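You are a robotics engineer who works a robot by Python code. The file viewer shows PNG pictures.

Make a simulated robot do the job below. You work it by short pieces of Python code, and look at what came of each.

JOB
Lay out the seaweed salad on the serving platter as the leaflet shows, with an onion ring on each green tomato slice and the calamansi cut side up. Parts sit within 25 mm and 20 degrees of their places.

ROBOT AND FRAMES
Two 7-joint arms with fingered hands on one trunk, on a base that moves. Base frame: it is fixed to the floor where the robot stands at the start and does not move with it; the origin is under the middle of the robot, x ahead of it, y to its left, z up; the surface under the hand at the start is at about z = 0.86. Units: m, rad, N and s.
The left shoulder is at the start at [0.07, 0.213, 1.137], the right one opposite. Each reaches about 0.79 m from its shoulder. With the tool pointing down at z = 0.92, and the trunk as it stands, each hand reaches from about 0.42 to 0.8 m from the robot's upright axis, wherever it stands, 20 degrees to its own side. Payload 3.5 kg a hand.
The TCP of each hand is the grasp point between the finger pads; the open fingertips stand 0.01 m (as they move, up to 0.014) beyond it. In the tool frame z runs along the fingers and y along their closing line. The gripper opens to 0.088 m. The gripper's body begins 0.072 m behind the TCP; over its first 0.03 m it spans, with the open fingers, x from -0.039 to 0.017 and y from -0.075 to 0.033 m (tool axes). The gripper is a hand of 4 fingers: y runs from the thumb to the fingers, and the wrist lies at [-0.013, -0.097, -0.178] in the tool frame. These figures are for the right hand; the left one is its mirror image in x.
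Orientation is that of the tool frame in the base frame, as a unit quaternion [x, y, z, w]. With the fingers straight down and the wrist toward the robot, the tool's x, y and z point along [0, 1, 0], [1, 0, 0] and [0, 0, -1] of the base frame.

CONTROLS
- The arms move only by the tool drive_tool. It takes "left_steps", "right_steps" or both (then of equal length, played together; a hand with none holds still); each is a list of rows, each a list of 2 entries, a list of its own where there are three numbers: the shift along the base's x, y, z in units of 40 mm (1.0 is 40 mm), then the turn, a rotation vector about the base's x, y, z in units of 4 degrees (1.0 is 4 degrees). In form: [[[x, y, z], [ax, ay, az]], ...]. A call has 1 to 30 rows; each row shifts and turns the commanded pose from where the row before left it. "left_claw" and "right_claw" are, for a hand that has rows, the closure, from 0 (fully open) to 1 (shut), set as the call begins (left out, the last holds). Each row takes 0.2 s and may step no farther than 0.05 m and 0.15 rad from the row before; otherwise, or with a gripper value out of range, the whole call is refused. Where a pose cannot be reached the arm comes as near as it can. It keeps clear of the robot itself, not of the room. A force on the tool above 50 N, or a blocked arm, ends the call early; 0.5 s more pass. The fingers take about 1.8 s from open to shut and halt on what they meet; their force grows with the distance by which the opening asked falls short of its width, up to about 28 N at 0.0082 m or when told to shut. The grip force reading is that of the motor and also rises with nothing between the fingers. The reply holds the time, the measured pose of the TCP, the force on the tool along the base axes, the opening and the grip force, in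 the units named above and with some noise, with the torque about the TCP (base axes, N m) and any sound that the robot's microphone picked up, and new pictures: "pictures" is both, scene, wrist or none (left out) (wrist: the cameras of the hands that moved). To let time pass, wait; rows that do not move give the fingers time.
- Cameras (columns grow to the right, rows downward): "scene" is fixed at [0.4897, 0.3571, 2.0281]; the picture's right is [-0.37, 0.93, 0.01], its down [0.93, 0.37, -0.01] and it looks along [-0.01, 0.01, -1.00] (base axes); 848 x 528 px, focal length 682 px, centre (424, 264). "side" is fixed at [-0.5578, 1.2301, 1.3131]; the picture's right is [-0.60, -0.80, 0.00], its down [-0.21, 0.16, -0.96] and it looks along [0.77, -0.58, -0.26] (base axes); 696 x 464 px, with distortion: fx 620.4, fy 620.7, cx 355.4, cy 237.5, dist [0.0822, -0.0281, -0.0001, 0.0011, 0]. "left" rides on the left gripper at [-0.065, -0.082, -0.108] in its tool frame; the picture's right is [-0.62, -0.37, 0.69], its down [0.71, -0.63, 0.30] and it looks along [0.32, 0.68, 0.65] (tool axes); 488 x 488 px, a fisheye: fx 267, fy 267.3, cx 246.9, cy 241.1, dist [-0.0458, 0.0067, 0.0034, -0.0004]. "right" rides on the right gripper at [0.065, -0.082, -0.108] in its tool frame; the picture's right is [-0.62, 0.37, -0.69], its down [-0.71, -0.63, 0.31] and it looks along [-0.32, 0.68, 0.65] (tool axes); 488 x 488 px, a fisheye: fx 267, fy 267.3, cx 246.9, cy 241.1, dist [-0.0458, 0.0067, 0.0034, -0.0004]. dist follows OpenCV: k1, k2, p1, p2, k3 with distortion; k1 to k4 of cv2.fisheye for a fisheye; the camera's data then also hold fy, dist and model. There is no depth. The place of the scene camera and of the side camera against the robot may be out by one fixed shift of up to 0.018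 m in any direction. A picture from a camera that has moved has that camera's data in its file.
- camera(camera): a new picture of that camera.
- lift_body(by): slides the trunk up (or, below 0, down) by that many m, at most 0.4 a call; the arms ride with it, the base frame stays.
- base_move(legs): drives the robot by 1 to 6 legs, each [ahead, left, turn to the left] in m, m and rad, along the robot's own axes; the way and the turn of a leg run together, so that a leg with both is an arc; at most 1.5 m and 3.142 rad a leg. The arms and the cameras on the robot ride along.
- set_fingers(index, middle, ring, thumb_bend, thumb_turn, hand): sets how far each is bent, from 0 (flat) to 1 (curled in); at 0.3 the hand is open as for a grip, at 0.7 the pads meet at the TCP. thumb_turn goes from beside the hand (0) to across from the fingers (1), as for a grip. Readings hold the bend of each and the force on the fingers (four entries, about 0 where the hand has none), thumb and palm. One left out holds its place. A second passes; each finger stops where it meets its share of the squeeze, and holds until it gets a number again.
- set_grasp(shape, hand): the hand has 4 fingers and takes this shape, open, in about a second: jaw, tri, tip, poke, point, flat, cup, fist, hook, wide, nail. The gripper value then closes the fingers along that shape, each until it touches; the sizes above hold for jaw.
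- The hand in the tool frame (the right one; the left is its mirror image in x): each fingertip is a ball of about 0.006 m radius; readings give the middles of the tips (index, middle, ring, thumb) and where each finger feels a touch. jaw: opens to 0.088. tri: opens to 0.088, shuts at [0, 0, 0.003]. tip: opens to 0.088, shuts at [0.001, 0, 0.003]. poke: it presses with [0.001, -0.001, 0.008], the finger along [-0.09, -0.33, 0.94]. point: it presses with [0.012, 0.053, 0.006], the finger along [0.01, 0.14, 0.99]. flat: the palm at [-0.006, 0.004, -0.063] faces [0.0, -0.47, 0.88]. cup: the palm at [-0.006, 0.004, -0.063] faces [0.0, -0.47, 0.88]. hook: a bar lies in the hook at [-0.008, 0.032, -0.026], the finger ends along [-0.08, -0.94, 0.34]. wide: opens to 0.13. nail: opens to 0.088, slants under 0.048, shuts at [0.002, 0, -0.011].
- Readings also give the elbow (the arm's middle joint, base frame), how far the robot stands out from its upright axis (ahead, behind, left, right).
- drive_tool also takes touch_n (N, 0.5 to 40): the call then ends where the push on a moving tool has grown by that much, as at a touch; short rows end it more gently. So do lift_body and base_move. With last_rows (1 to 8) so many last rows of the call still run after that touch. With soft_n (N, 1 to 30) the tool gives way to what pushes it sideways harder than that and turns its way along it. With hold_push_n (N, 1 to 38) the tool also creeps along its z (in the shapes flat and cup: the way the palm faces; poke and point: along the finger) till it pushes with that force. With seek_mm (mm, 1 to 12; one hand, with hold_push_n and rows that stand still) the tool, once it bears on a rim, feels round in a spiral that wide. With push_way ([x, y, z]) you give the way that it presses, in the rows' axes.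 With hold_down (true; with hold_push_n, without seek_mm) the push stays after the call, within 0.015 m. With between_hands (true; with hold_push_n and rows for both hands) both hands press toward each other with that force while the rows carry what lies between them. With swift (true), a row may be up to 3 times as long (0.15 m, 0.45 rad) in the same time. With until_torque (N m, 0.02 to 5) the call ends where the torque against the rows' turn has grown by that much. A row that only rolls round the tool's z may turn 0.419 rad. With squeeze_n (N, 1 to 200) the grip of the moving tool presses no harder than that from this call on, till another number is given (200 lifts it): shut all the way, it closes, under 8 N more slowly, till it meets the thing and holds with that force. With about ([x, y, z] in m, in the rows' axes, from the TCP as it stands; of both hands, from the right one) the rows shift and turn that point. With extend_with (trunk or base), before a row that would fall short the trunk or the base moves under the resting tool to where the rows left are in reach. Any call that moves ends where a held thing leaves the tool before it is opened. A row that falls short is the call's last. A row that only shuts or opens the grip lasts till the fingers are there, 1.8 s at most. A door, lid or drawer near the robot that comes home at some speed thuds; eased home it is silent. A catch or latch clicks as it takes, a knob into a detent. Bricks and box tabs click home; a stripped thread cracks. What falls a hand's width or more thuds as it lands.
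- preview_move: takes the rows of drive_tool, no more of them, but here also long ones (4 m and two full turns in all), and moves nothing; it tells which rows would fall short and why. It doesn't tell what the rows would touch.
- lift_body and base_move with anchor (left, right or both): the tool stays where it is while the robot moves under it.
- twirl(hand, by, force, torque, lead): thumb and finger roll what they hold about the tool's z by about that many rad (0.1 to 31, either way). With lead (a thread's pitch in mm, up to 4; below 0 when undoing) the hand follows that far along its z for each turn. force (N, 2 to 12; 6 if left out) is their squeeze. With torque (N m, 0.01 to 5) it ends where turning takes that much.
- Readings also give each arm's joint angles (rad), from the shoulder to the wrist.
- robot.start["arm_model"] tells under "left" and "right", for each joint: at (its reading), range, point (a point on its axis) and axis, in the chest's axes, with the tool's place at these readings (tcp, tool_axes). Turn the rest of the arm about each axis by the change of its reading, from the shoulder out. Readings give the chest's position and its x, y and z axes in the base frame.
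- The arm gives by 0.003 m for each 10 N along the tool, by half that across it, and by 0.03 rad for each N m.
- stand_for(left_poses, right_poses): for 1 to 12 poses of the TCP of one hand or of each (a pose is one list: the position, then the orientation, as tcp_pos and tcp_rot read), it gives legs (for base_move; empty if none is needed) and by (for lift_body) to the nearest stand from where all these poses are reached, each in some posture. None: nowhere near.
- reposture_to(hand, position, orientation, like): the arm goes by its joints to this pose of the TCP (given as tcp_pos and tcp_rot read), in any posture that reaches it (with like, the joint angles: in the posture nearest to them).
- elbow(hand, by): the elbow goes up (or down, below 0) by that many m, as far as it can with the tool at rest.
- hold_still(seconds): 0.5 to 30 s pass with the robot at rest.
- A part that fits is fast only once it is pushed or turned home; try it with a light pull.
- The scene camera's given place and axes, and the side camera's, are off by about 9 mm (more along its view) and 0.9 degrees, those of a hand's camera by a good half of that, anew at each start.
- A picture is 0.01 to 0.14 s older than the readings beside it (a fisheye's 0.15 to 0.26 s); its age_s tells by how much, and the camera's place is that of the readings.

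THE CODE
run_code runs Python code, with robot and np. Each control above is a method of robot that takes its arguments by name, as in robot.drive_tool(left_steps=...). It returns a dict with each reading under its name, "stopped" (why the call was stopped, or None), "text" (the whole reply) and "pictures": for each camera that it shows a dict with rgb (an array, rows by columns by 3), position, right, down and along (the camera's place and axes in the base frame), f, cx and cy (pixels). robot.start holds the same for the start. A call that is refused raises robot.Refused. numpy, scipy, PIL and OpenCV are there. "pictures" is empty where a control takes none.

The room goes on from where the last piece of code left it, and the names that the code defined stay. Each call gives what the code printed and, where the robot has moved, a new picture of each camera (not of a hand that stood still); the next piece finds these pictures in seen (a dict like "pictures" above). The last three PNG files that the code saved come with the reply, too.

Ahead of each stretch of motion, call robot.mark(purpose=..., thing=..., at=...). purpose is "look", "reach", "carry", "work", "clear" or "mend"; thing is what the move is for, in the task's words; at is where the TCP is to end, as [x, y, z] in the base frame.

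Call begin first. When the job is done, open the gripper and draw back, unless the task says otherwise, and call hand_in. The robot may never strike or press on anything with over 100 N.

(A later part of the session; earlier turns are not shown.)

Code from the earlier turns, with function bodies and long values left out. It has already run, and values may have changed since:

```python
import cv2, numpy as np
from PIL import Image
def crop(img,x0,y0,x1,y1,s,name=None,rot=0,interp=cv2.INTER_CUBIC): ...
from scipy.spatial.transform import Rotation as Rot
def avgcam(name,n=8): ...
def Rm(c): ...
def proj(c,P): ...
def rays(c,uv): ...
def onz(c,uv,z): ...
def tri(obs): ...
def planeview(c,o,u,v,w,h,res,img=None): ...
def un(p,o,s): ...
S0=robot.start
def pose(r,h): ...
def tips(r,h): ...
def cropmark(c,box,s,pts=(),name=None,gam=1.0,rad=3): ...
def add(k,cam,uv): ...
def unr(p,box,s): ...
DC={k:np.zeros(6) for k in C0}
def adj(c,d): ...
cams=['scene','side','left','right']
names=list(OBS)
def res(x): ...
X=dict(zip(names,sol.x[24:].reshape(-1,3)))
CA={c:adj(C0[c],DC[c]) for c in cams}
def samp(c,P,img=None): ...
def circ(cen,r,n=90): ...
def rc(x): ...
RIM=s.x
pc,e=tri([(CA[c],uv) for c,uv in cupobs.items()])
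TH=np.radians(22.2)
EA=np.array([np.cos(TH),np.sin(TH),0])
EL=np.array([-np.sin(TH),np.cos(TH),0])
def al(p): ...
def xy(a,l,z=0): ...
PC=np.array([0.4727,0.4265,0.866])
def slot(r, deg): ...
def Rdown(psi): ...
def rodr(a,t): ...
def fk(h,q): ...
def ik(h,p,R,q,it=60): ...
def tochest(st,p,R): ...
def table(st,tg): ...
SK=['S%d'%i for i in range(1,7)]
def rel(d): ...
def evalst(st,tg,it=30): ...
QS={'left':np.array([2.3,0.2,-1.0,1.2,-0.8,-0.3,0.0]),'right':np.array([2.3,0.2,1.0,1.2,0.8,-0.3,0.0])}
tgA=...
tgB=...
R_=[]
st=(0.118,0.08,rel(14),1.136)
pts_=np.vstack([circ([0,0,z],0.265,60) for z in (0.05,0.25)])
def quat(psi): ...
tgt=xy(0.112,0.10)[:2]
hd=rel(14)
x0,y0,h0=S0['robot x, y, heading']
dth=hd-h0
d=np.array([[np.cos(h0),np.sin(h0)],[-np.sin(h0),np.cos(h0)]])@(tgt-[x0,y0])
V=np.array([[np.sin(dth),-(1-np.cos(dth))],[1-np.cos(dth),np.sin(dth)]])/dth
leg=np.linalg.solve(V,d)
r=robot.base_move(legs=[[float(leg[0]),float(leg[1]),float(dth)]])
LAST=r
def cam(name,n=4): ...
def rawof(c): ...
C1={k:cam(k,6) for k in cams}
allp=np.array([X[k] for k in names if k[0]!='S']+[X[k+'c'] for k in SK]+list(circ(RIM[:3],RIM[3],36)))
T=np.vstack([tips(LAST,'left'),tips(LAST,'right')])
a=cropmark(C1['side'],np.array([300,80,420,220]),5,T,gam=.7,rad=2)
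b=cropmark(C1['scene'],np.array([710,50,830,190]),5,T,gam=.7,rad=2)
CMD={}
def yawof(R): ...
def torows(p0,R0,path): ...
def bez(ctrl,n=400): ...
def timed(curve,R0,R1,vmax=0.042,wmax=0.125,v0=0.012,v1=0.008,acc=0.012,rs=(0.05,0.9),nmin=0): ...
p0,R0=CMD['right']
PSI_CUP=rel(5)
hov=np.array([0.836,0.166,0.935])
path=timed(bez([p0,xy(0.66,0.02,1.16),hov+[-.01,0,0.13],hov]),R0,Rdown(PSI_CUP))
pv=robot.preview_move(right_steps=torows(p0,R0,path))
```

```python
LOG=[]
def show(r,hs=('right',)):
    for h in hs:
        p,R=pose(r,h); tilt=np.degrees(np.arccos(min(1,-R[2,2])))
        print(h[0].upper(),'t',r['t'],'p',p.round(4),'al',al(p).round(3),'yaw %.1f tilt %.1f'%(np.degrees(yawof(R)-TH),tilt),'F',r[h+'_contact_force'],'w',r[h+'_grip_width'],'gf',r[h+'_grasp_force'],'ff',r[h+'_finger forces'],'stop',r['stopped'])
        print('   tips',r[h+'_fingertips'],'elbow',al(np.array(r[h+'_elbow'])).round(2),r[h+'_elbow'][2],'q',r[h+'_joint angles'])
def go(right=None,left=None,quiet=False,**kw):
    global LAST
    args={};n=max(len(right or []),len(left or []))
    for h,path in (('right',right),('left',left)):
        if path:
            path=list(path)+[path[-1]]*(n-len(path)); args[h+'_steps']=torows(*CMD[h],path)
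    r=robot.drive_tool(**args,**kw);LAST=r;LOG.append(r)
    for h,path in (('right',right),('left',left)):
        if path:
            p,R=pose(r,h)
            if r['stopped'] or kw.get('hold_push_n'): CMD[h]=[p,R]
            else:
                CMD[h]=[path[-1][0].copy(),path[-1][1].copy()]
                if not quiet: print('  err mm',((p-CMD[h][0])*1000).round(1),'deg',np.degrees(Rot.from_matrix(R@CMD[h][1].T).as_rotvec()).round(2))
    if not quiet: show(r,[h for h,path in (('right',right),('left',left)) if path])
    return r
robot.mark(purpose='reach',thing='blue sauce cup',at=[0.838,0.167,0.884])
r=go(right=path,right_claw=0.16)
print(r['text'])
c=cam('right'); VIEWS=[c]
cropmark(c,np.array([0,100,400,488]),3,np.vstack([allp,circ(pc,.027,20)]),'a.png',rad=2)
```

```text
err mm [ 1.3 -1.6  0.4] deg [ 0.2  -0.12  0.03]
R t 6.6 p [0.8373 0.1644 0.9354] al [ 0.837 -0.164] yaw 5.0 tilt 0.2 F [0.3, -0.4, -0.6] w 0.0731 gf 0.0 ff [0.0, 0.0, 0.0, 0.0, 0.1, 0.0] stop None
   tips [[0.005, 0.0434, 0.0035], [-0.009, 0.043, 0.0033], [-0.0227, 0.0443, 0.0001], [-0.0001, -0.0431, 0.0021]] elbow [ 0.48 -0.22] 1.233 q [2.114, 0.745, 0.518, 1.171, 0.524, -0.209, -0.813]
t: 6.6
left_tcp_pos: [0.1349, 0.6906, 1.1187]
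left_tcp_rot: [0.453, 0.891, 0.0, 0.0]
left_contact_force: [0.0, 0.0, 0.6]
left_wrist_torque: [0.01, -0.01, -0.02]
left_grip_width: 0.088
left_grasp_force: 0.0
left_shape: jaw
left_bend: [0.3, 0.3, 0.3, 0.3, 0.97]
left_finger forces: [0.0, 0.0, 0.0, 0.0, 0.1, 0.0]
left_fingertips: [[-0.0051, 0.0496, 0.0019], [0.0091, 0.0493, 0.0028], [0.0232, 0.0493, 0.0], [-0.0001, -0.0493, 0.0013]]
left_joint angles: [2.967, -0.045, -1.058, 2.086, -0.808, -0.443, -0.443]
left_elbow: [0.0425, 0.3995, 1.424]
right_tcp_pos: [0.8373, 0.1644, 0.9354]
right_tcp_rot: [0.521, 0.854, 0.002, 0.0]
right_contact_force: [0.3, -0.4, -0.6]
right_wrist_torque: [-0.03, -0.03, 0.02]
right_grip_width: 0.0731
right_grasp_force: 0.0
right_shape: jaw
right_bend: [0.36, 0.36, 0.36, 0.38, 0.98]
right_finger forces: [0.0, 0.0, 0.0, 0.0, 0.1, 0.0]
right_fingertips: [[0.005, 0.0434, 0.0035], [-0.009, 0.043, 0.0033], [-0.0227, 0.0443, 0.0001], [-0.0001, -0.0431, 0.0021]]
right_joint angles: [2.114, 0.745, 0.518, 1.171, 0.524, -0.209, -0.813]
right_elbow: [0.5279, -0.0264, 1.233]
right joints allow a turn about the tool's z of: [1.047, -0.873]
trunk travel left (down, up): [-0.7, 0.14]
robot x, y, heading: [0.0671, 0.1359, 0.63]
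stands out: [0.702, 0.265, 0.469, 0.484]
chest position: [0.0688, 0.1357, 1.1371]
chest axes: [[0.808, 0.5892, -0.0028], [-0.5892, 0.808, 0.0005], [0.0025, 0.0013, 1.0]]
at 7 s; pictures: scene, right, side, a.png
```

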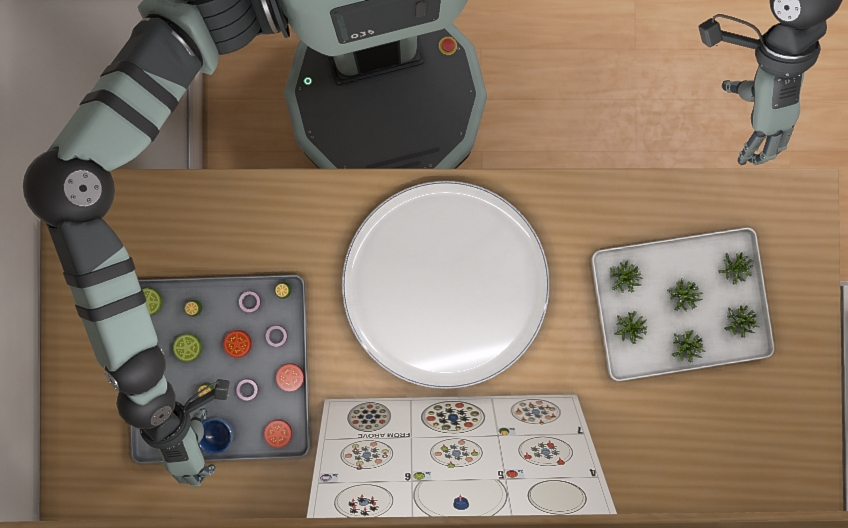

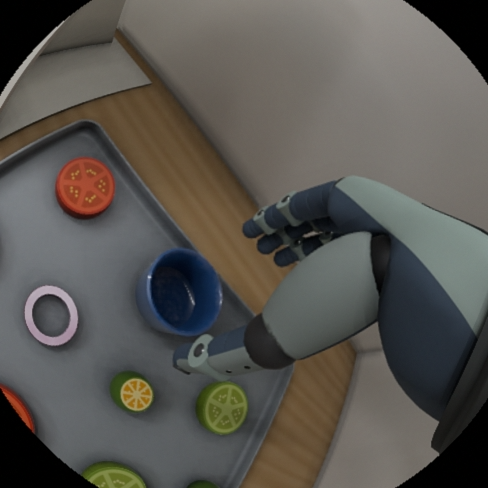

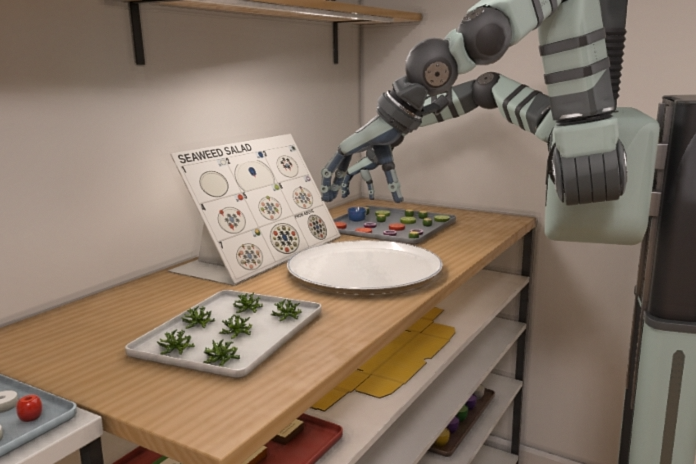

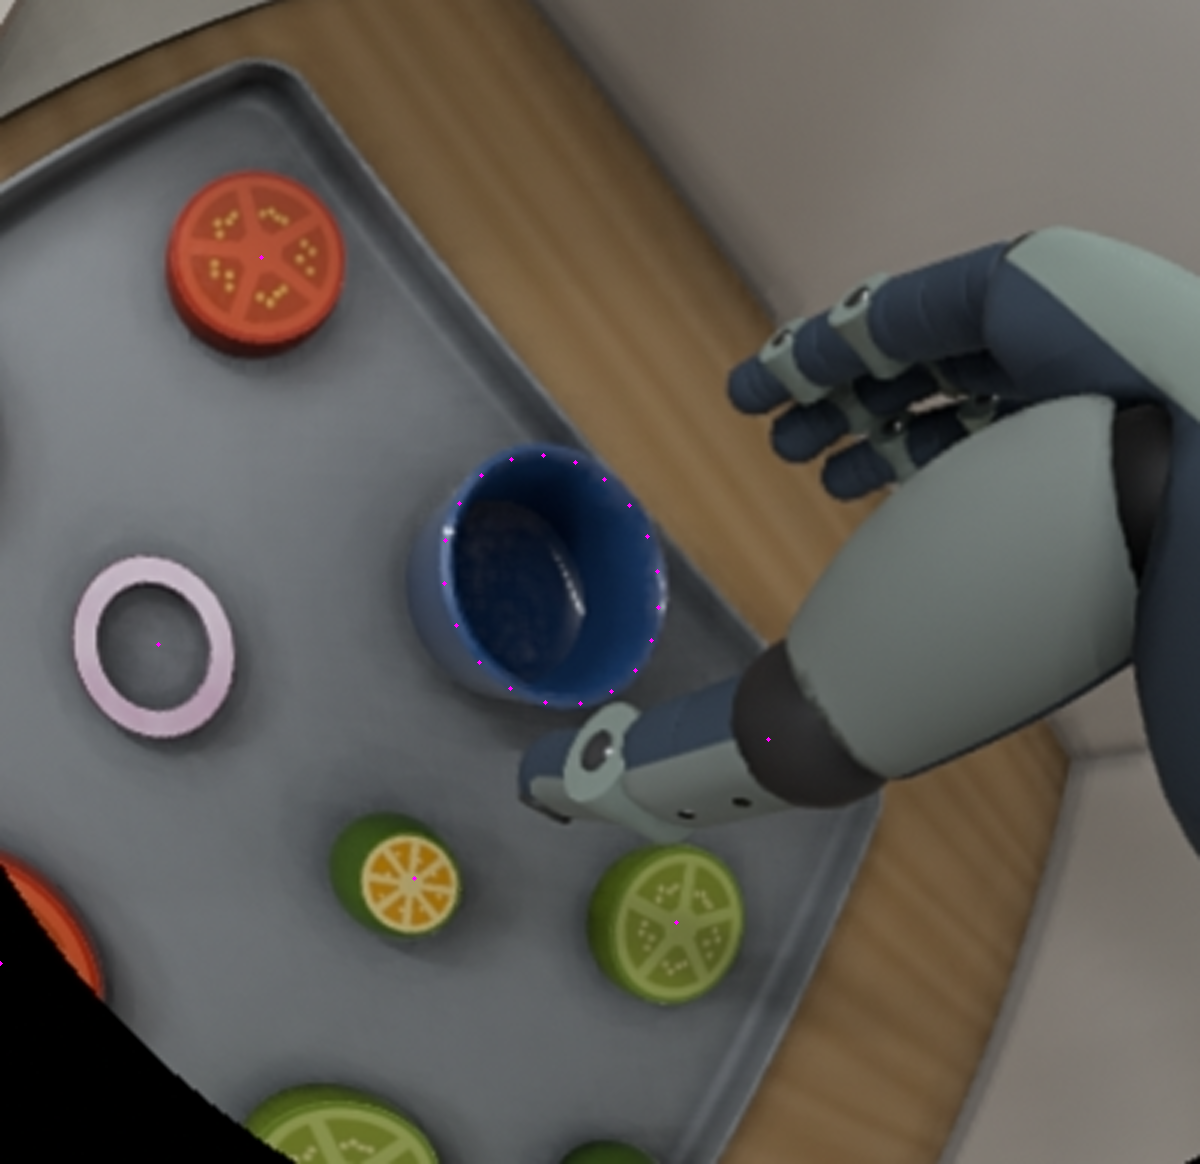

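```python
def line(p0,R0,p1,R1=None,**kw):
    return timed(bez([p0,p1],50),R0,R0 if R1 is None else R1,**kw)
def hold(h,n=1): return [(CMD[h][0].copy(),CMD[h][1].copy())]*n
R=Rdown(PSI_CUP); cupc=np.array([0.8372,0.1675,0.886]); pg=cupc+0.004*R[:,0]
r=go(right=line(*CMD['right'],pg,R,v0=0.012,v1=0.006,acc=0.008,vmax=0.02))
r=go(right=hold('right'),right_claw=1.0,squeeze_n=8)
print(r['text'])
```

```text
err mm [-0.7 -3.5  2.9] deg [ 0.2  -0.12  0.03]
R t 8.5 p [0.8347 0.1676 0.8889] al [ 0.836 -0.16 ] yaw 5.0 tilt 0.2 F [0.5, 0.8, -0.3] w 0.0731 gf 0.0 ff [0.0, 0.0, 0.0, 0.0, 0.1, 0.1] stop None
   tips [[0.005, 0.0434, 0.0035], [-0.009, 0.043, 0.0033], [-0.0227, 0.0443, 0.0001], [-0.0001, -0.0431, 0.0021]] elbow [ 0.49 -0.22] 1.2053 q [2.0, 0.742, 0.524, 1.161, 0.438, -0.15, -0.787]
  err mm [-0.8 -3.4  2.8] deg [ 0.2  -0.12  0.03]
R t 10.0 p [0.8346 0.1677 0.8888] al [ 0.836 -0.16 ] yaw 5.0 tilt 0.2 F [-0.1, -0.5, 0.6] w 0.0475 gf 8.2 ff [3.4, 1.7, 0.0, 0.0, 5.1, 0.1] stop None
   tips [[0.0048, 0.0307, 0.0036], [-0.0092, 0.031, 0.0038], [-0.0234, 0.0264, -0.0007], [0.0002, -0.029, 0.0026]] elbow [ 0.49 -0.22] 1.2053 q [2.0, 0.742, 0.524, 1.161, 0.438, -0.15, -0.787]
t: 10.0
left_tcp_pos: [0.1349, 0.6906, 1.1187]
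left_tcp_rot: [0.453, 0.891, 0.0, 0.0]
left_contact_force: [-1.1, 0.1, 0.9]
left_mean force: [-0.09, -0.16, -0.16]
left_wrist_torque: [-0.01, 0.03, -0.01]
left_grip_width: 0.088
left_grasp_force: 0.1
left_shape: jaw
left_bend: [0.3, 0.3, 0.3, 0.3, 0.97]
left_finger forces: [0.2, 0.0, 0.1, 0.1, 0.1, 0.0]
left_fingertips: [[-0.0051, 0.0496, 0.0019], [0.0091, 0.0493, 0.0028], [0.0232, 0.0493, 0.0], [-0.0001, -0.0493, 0.0013]]
left_joint angles: [2.965, -0.045, -1.058, 2.086, -0.808, -0.443, -0.443]
left_elbow: [0.0425, 0.3995, 1.424]
right_tcp_pos: [0.8346, 0.1677, 0.8888]
right_tcp_rot: [0.521, 0.854, 0.002, 0.0]
right_contact_force: [-0.1, -0.5, 0.6]
right_mean force: [0.11, 0.26, 0.07]
right_wrist_torque: [-0.01, 0.03, -0.01]
right_grip_width: 0.0475
right_grasp_force: 8.2
right_shape: jaw
right_bend: [0.47, 0.47, 0.52, 0.49, 1.0]
right_finger forces: [3.4, 1.7, 0.0, 0.0, 5.1, 0.1]
right_fingertips: [[0.0048, 0.0307, 0.0036], [-0.0092, 0.031, 0.0038], [-0.0234, 0.0264, -0.0007], [0.0002, -0.029, 0.0026]]
right_touch: [[0.0046, 0.0272, 0.0027], [-0.008, 0.0274, 0.003], -, [-0.0009, -0.0244, 0.0017]]
right_joint angles: [2.0, 0.742, 0.524, 1.161, 0.438, -0.15, -0.787]
right_elbow: [0.5327, -0.0212, 1.2053]
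right joints allow a turn about the tool's z of: [1.047, -0.873]
trunk travel left (down, up): [-0.7, 0.14]
robot x, y, heading: [0.0671, 0.1359, 0.63]
stands out: [0.698, 0.265, 0.469, 0.479]
chest position: [0.0688, 0.1357, 1.1371]
chest axes: [[0.808, 0.5892, -0.0028], [-0.5892, 0.808, 0.0005], [0.0025, 0.0013, 1.0]]
at 10 s; pictures: scene, right, side
```

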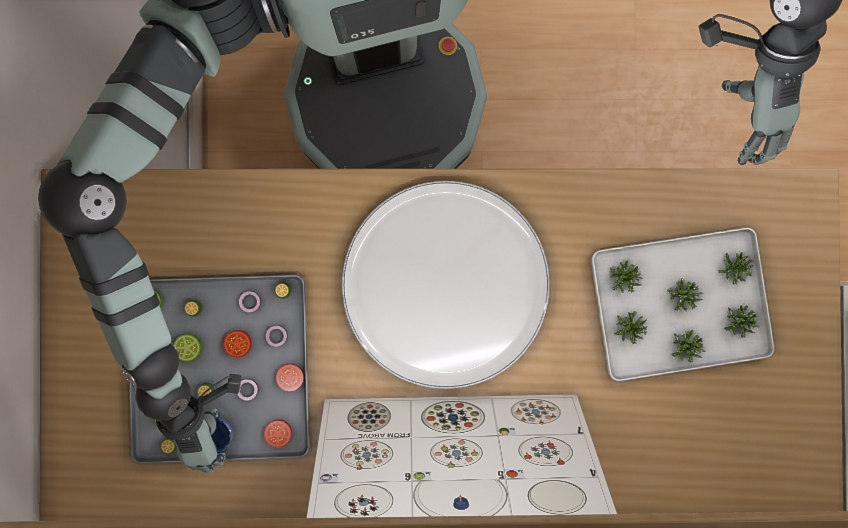

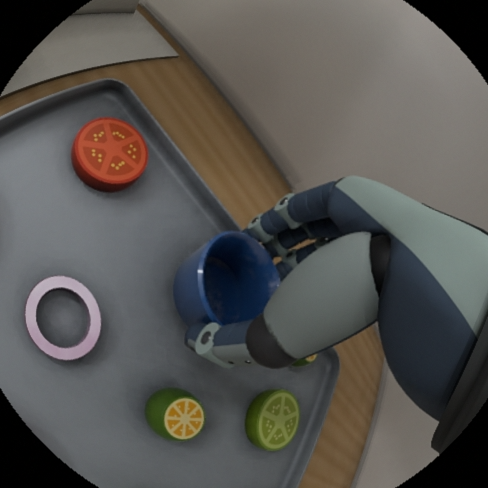

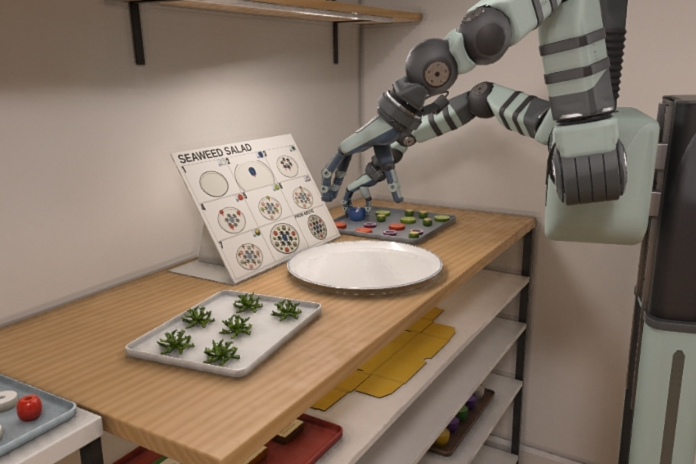

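```python
def held_off(r,h,pobj):
    p,R=pose(r,h); return R.T@(np.asarray(pobj)-p)
off=held_off(LAST,'right',[0.8372,0.1675,0.863]); print('cup base in tool',off.round(4))
Rp=Rdown(rel(35)); pp=np.array([PC[0],PC[1],0.866])-Rp@off; print(pp)
p0,R0=pose(LAST,'right'); CMD['right']=[p0,R0]
hv=pp+[0,0,0.014]
cur=bez([p0,p0+[0,0,0.07],xy(0.72,-0.14,1.0),xy(0.60,0.05,0.98),hv+[0,0,0.07],hv])
pr=timed(cur,R0,Rp,vmax=0.034,v0=0.006,acc=0.007,v1=0.006,rs=(0.12,0.9))
# clearance to the leaflet
def handpts(h):
    s=1 if h=='right' else -1
    return np.array([[s*x,y,z,r] for x,y,z,r in [(.005,.045,0,.008),(-.023,.045,0,.008),(0,-.045,0,.008),(.008,.045,-.03,.012),(-.028,.045,-.03,.012),(.005,.015,-.07,.018),(-.028,.015,-.07,.018),(-.013,-.055,-.122,.047),(-.013,-.097,-.178,.058),(.075,-.09,-.115,.03)]])
LA0,LL0,LL1=0.787,0.011,0.436
def leafclear(h,path):
    H=handpts(h);m=9
    for p,R in path:
        Q=p+H[:,:3]@R.T;a=Q@EA;l=Q@EL;z=Q[:,2]
        t=np.clip((a-LA0)*0.5+(z-0.862)*0.866,0,0.303);da=a-(LA0+0.5*t);dz=z-(0.862+0.866*t);dl=l-np.clip(l,LL0,LL1)
        m=min(m,(np.sqrt(da**2+dz**2+dl**2)-H[:,3]).min())
    return round(m,3)
p0l,R0l=pose(LAST,'left');CMD['left']=[p0l,R0l]
hl=X['S1c'].copy();hl[2]=0.935
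pl=timed(bez([p0l,xy(0.52,0.56,1.09),hl+[0,0,0.07],hl]),R0l,Rdown(rel(25)),vmax=0.03,v0=0.006,acc=0.005,v1=0.005,nmin=len(pr))
print(len(pr),len(pl),leafclear('right',pr),leafclear('left',pl))
print(robot.preview_move(right_steps=torows(p0,R0,pr),left_steps=torows(p0l,R0l,pl))['text'])
robot.mark(purpose='carry',thing='blue sauce cup',at=pp.round(3).tolist())
r=go(right=pr,left=pl,left_claw=0.18)
c=cam('right');VIEWS.append(c);cl=cam('left');VIEWS.append(cl)
cropmark(c,np.array([0,0,400,488]),3,allp,'a.png',rad=2)
cropmark(cl,np.array([100,0,488,488]),3,allp,'b.png',rad=2)
```

```text
cup base in tool [-0.0014  0.0021  0.0258]
[0.47035033 0.42547748 0.89180453]
20 20 0.094 0.187
every row is in reach
left fingertips at the last pose, as now bent (base frame): [[0.387, 0.734, 0.933], [0.377, 0.744, 0.932], [0.367, 0.754, 0.935], [0.316, 0.665, 0.935]]
right fingertips at the last pose, as now bent (base frame): [[0.482, 0.455, 0.901], [0.494, 0.448, 0.901], [0.503, 0.436, 0.905], [0.454, 0.402, 0.902]]
  err mm [ 0.5  0.  -0.4] deg [0.03 0.11 0.03]
  err mm [-1.5  0.  -0.1] deg [-0.15 -0.06  0.13]
R t 15.2 p [0.4709 0.4255 0.9054] al [0.597 0.216] yaw 35.0 tilt 0.1 F [1.1, 0.3, -1.2] w 0.0464 gf 7.8 ff [4.4, 2.6, 0.4, 0.0, 7.1, 0.1] stop None
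   tips [[0.0054, 0.0293, 0.0025], [-0.0088, 0.0308, 0.0024], [-0.0236, 0.0248, 0.0002], [0.0013, -0.0291, 0.0034]] elbow [ 0.49 -0.05] 1.2801 q [2.136, 0.161, 0.876, 1.915, 0.684, 0.284, -0.248]
L t 15.2 p [0.3494 0.7005 0.9349] al [0.588 0.517] yaw 25.1 tilt 0.2 F [0.0, 0.9, 0.4] w 0.0734 gf 0.1 ff [0.1, 0.0, 0.1, 0.1, 0.0, 0.0] stop None
   tips [[-0.0046, 0.0421, 0.0035], [0.0089, 0.0414, 0.0039], [0.0225, 0.0434, -0.0004], [0.0004, -0.043, 0.0027]] elbow [0.35 0.33] 1.3234 q [2.354, -0.187, -0.466, 1.847, -0.375, 0.094, 0.23]
at 15 s; pictures: scene, right, left, side, a.png, b.png
```

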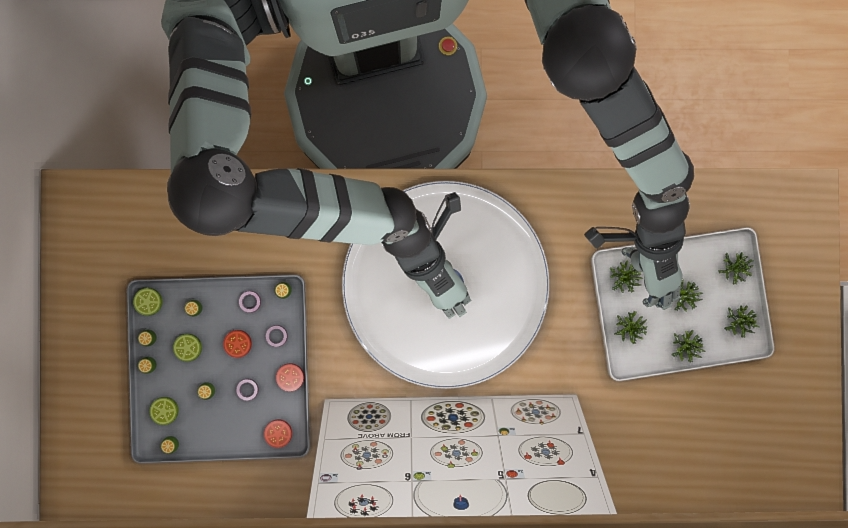

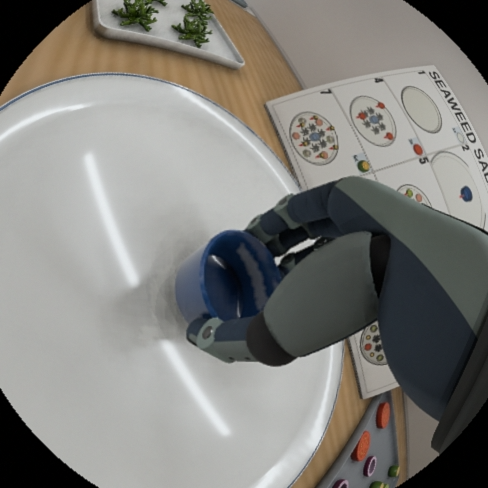

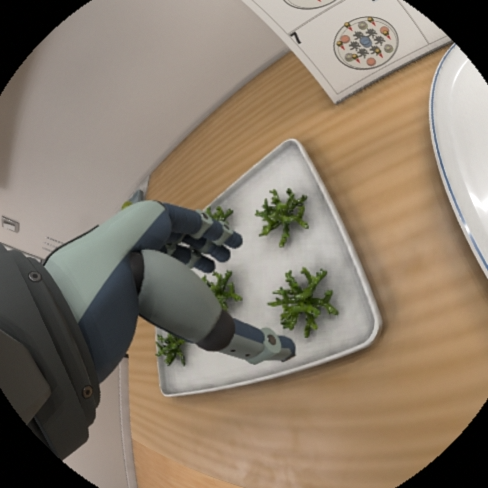

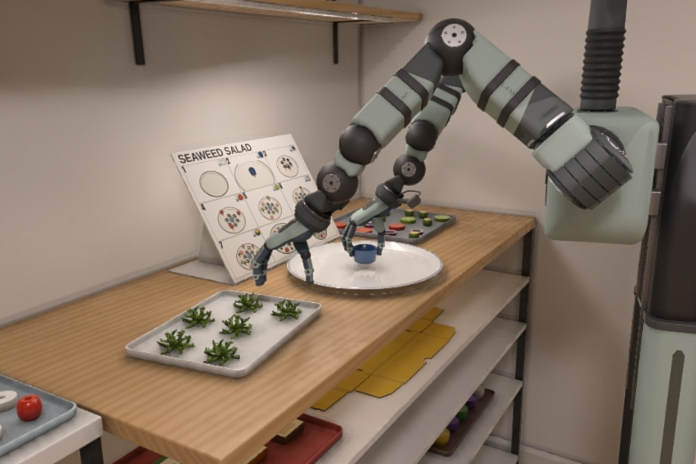

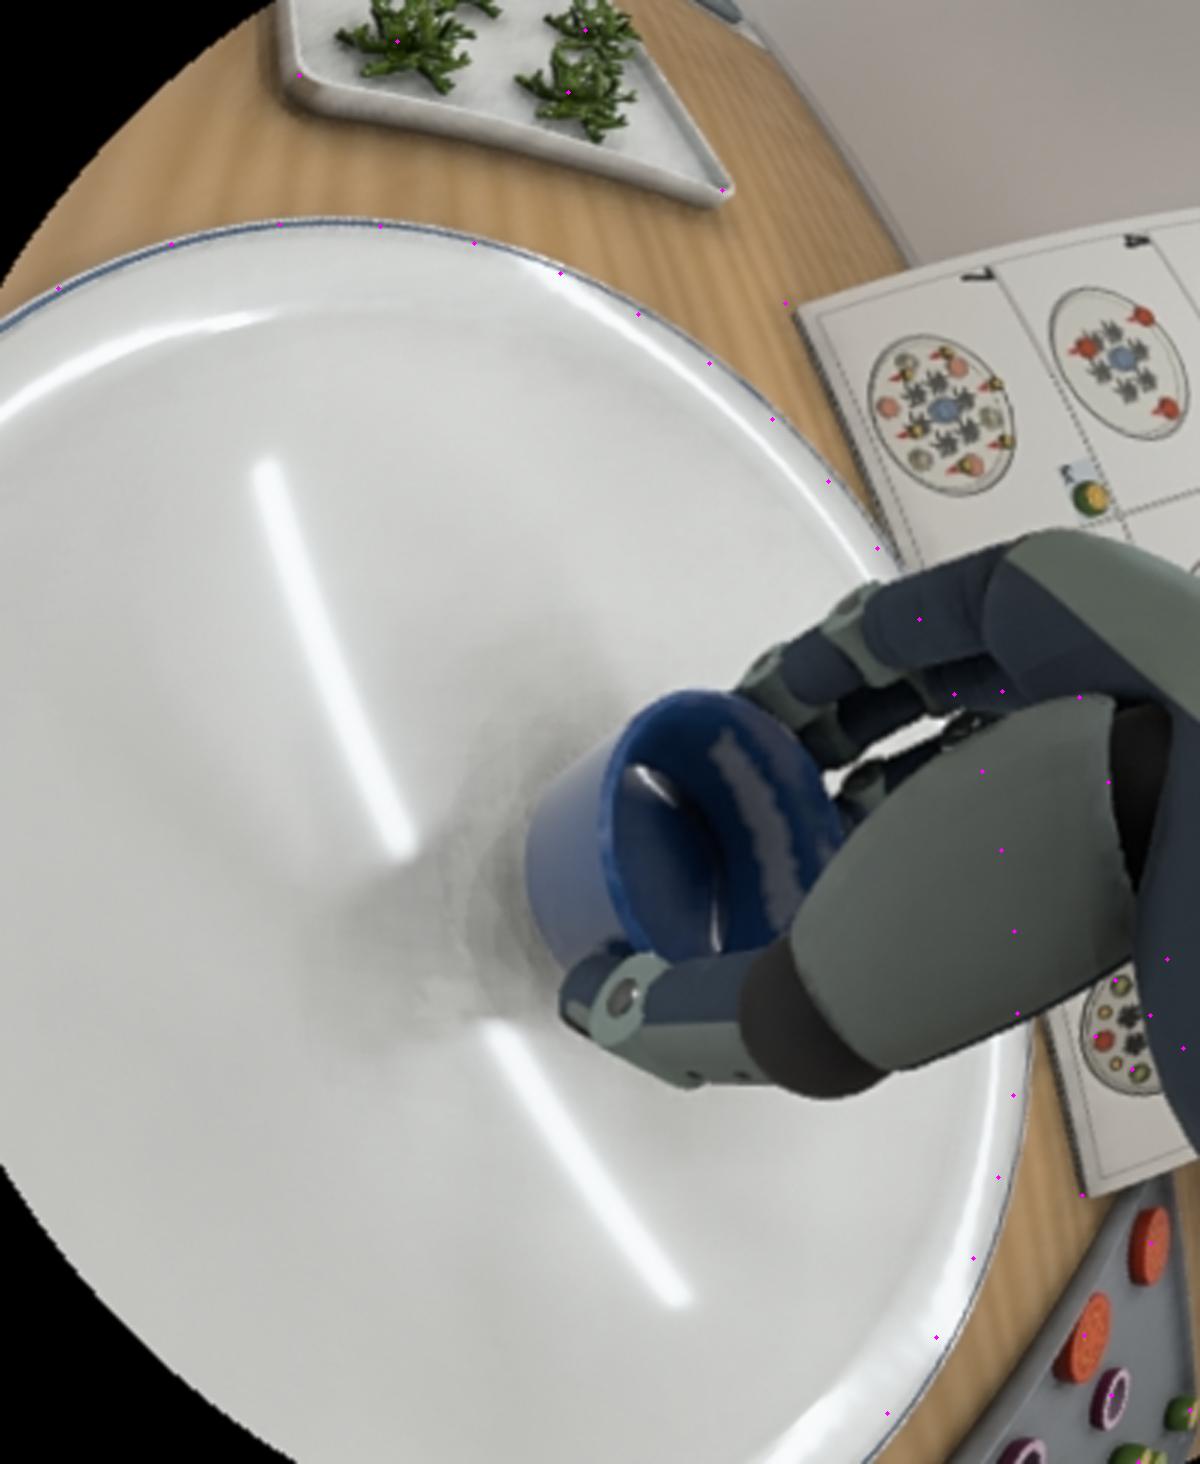

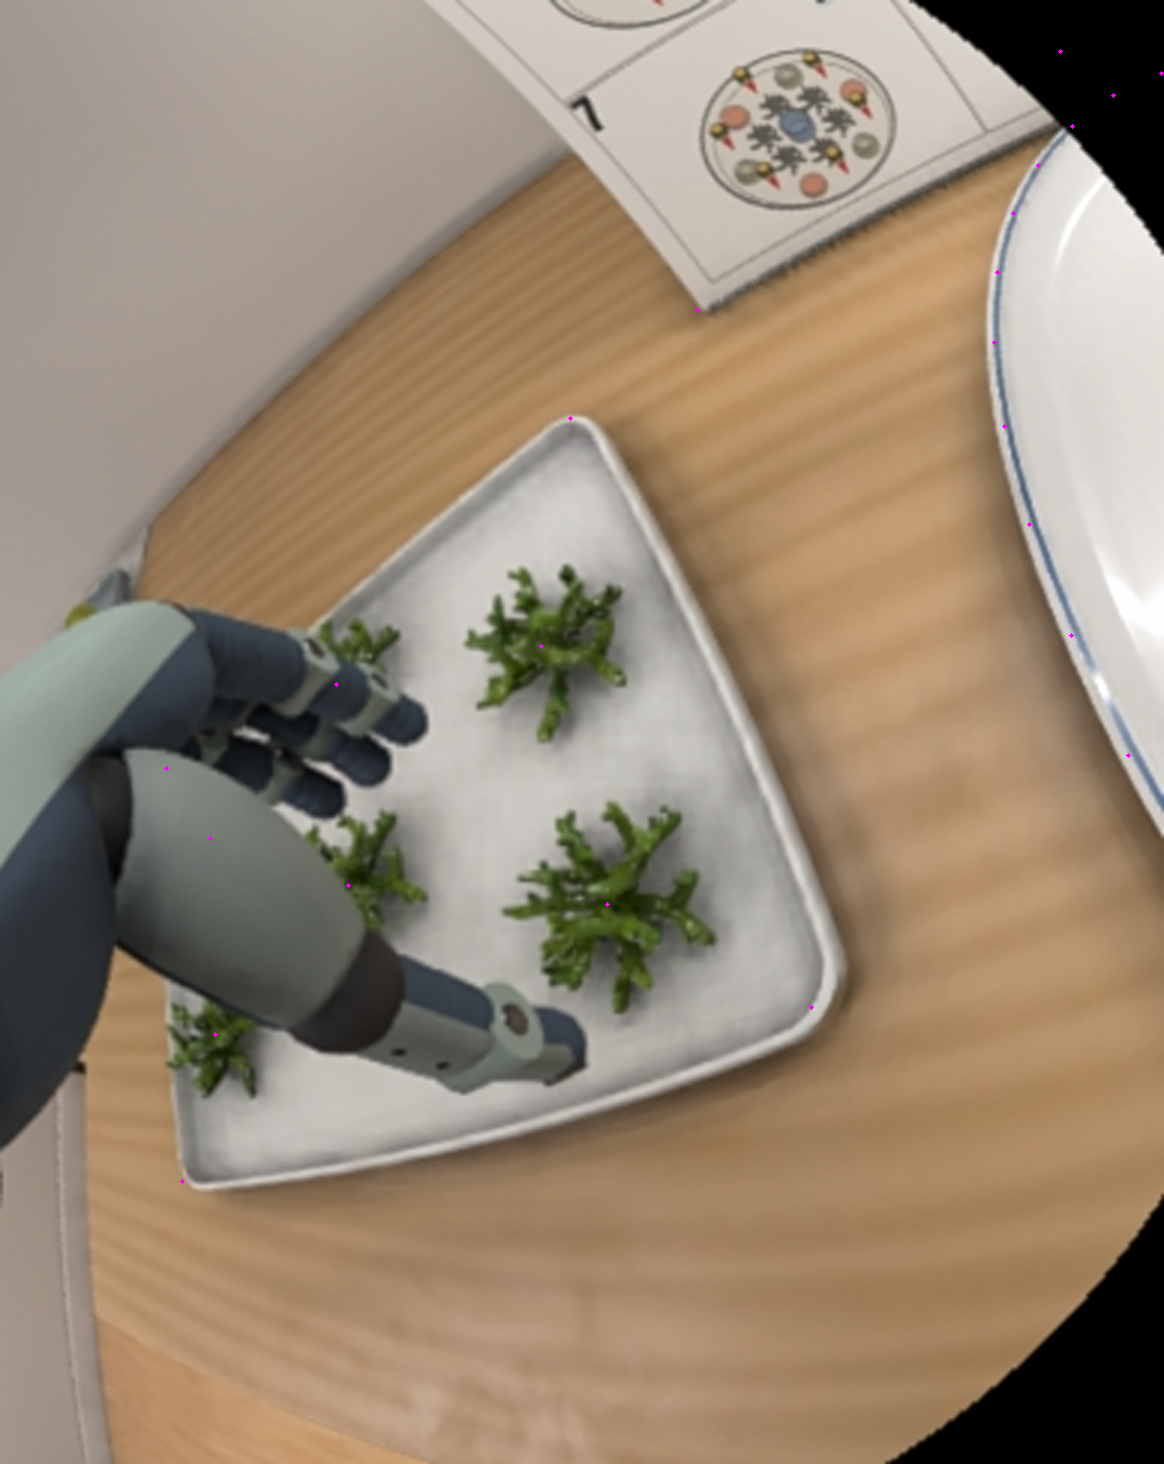

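```python
def zrows(h,zs,xyp=None):
    p,R=CMD[h]; q=p.copy() if xyp is None else np.array([xyp[0],xyp[1],0.])
    return [(np.array([q[0],q[1],z]),R.copy()) for z in zs]
CMD['right'][0]=pose(LAST,'right')[0]
r=go(right=zrows('right',[0.901,0.897,0.894,0.892,0.890,0.888,0.886]),touch_n=2.5)
print(r['text'])
```

```text
R t 16.9 p [0.4703 0.4261 0.8925] al [0.596 0.217] yaw 35.0 tilt 0.1 F [-0.4, -0.2, 0.2] w 0.0463 gf 7.8 ff [4.6, 2.7, 0.8, 0.1, 7.6, 0.1] stop stopped in row 6 (right hand): the force on the tool changed by as much as was asked; the commanded pose now lies on the row's line, as far along as the tool got
   tips [[0.0055, 0.03, 0.004], [-0.0098, 0.0309, 0.0035], [-0.0236, 0.0248, 0.0002], [-0.0005, -0.0289, 0.0032]] elbow [ 0.49 -0.05] 1.2734 q [2.107, 0.15, 0.86, 1.906, 0.668, 0.312, -0.253]
t: 16.9
left_tcp_pos: [0.3495, 0.7005, 0.9348]
left_tcp_rot: [0.364, 0.932, -0.001, 0.001]
left_contact_force: [-0.1, -0.2, 0.1]
left_wrist_torque: [-0.02, -0.02, -0.04]
left_grip_width: 0.0734
left_grasp_force: 0.0
left_shape: jaw
left_bend: [0.37, 0.37, 0.37, 0.37, 0.99]
left_finger forces: [0.1, 0.0, 0.0, 0.1, 0.1, 0.0]
left_fingertips: [[-0.0046, 0.0421, 0.0035], [0.0089, 0.0414, 0.0039], [0.0225, 0.0434, -0.0004], [0.0004, -0.043, 0.0027]]
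left_joint angles: [2.354, -0.187, -0.466, 1.847, -0.375, 0.094, 0.23]
left_elbow: [0.2012, 0.4433, 1.3234]
right_tcp_pos: [0.4703, 0.4261, 0.8925]
right_tcp_rot: [0.282, 0.959, 0.0, -0.001]
right_contact_force: [-0.4, -0.2, 0.2]
right_wrist_torque: [0.02, 0.0, -0.03]
right_grip_width: 0.0463
right_grasp_force: 7.8
right_shape: jaw
right_bend: [0.48, 0.47, 0.53, 0.5, 1.0]
right_finger forces: [4.6, 2.7, 0.8, 0.1, 7.6, 0.1]
right_fingertips: [[0.0055, 0.03, 0.004], [-0.0098, 0.0309, 0.0035], [-0.0236, 0.0248, 0.0002], [-0.0005, -0.0289, 0.0032]]
right_touch: [[0.0044, 0.0259, 0.0032], [-0.008, 0.0269, 0.0032], [-0.0197, 0.0214, -0.0001], [-0.0005, -0.025, 0.0022]]
right_joint angles: [2.107, 0.15, 0.86, 1.906, 0.668, 0.312, -0.253]
right_elbow: [0.4746, 0.1405, 1.2734]
right joints allow a turn about the tool's z of: [1.222, -3.491]
trunk travel left (down, up): [-0.701, 0.139]
robot x, y, heading: [0.0671, 0.1359, 0.63]
stands out: [0.624, 0.265, 0.332, 0.303]
chest position: [0.0677, 0.136, 1.1373]
chest axes: [[0.808, 0.5892, -0.0035], [-0.5892, 0.808, -0.0004], [0.0026, 0.0024, 1.0]]
stopped in row 6 (right hand): the force on the tool changed by as much as was asked; the commanded pose now lies on the row's line, as far along as the tool got
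at 17 s; pictures: scene, right, side
```

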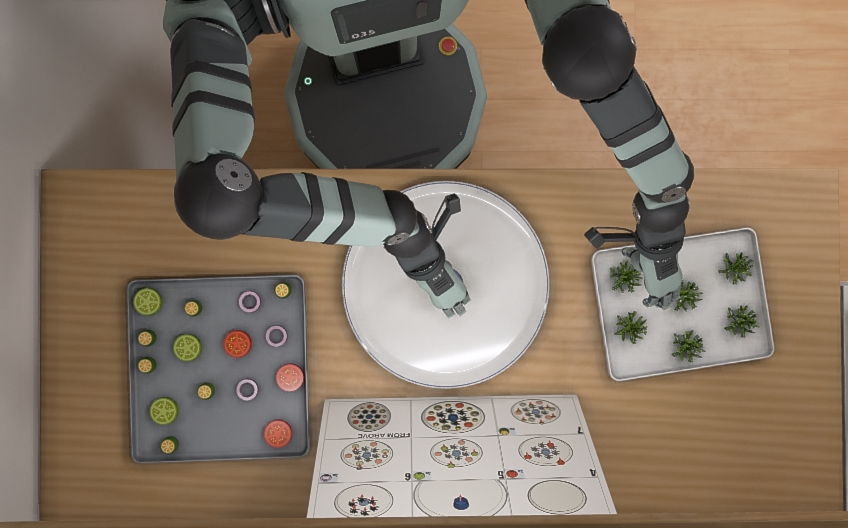

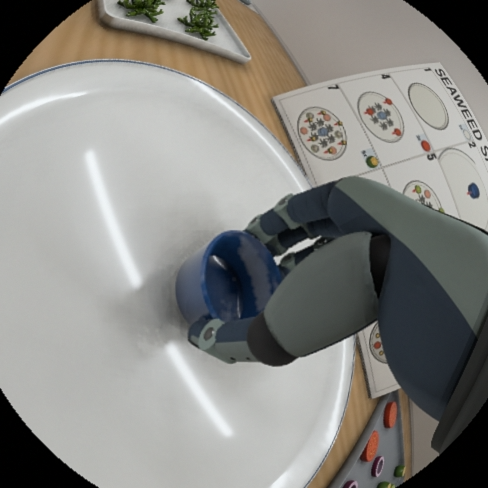

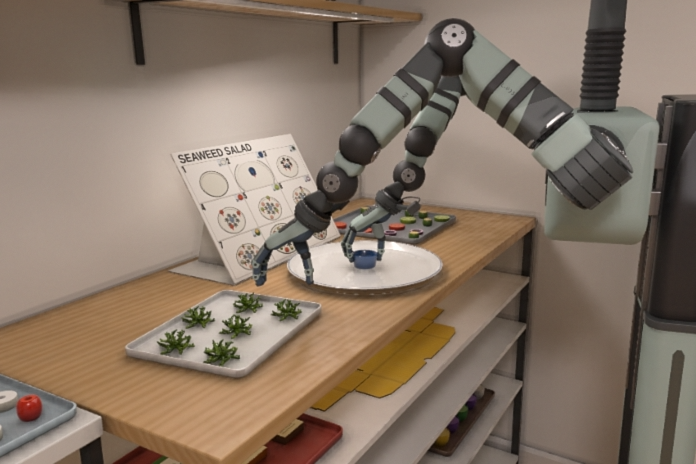

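```python
wait=np.array([X['R1'][0],X['R1'][1],0.925])
robot.mark(purpose='clear',thing='blue sauce cup',at=wait.round(3).tolist())
r=go(right=hold('right'),right_claw=0.2)
p0,R0=CMD['right']
pr=timed(bez([p0,p0+[0,0,0.085],xy(0.62,0.12,0.99),wait+[0,0,0.06],wait]),R0,Rdown(rel(18)),v0=0.010,acc=0.01,v1=0.006,rs=(0.15,0.9))
print(len(pr),leafclear('right',pr))
r=go(right=pr)
robot.mark(purpose='reach',thing='seaweed tuft',at=[0.351,0.7,0.877])
r=robot.set_grasp(shape='tri',hand='left');LAST=r;show(r,['left']);print(r['left_bend'])
c=cam('right');VIEWS.append(c)
cropmark(c,np.array([0,100,400,488]),3,allp,'a.png',rad=2)
```

```text
err mm [ 0.   0.  -0.2] deg [0. 0. 0.]
R t 18.4 p [0.4703 0.4261 0.8923] al [0.596 0.217] yaw 35.0 tilt 0.1 F [-0.3, 0.3, -0.3] w 0.0711 gf 0.1 ff [0.0, 0.0, 0.0, 0.0, 0.1, 0.0] stop None
   tips [[0.0051, 0.0411, 0.0044], [-0.0085, 0.0406, 0.0037], [-0.023, 0.0405, -0.0001], [0.0004, -0.0418, 0.003]] elbow [ 0.49 -0.05] 1.2734 q [2.107, 0.15, 0.86, 1.906, 0.667, 0.312, -0.253]
14 0.118
  err mm [ 0.3  0.9 -0.3] deg [-0.1   0.05  0.  ]
R t 22.1 p [0.6909 0.1428 0.9247] al [ 0.694 -0.129] yaw 18.0 tilt 0.1 F [-0.9, -0.8, 1.2] w 0.0712 gf 0.1 ff [0.0, 0.1, 0.1, 0.0, 0.0, 0.0] stop None
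   tips [[0.0051, 0.0411, 0.0044], [-0.0085, 0.0406, 0.0037], [-0.023, 0.0405, -0.0001], [0.0004, -0.0418, 0.003]] elbow [ 0.4  -0.32] 1.235 q [2.506, 1.101, 0.412, 1.913, 0.648, 0.106, -0.969]
L t 23.0 p [0.3508 0.7006 0.9357] al [0.59  0.516] yaw 25.1 tilt 0.0 F [-0.1, -0.1, -0.8] w 0.0877 gf 0.1 ff [0.0, 0.0, 0.1, 0.0, 0.1, 0.1] stop None
   tips [[-0.0078, 0.0493, 0.0023], [0.0063, 0.0501, 0.0042], [0.0206, -0.0063, -0.0426], [0.0007, -0.0501, 0.0026]] elbow [0.36 0.33] 1.3261 q [2.354, -0.187, -0.466, 1.845, -0.375, 0.093, 0.232]
[0.3, 0.3, 0.93, 0.3, 0.97]
at 23 s; pictures: scene, right, left, side, a.png
```

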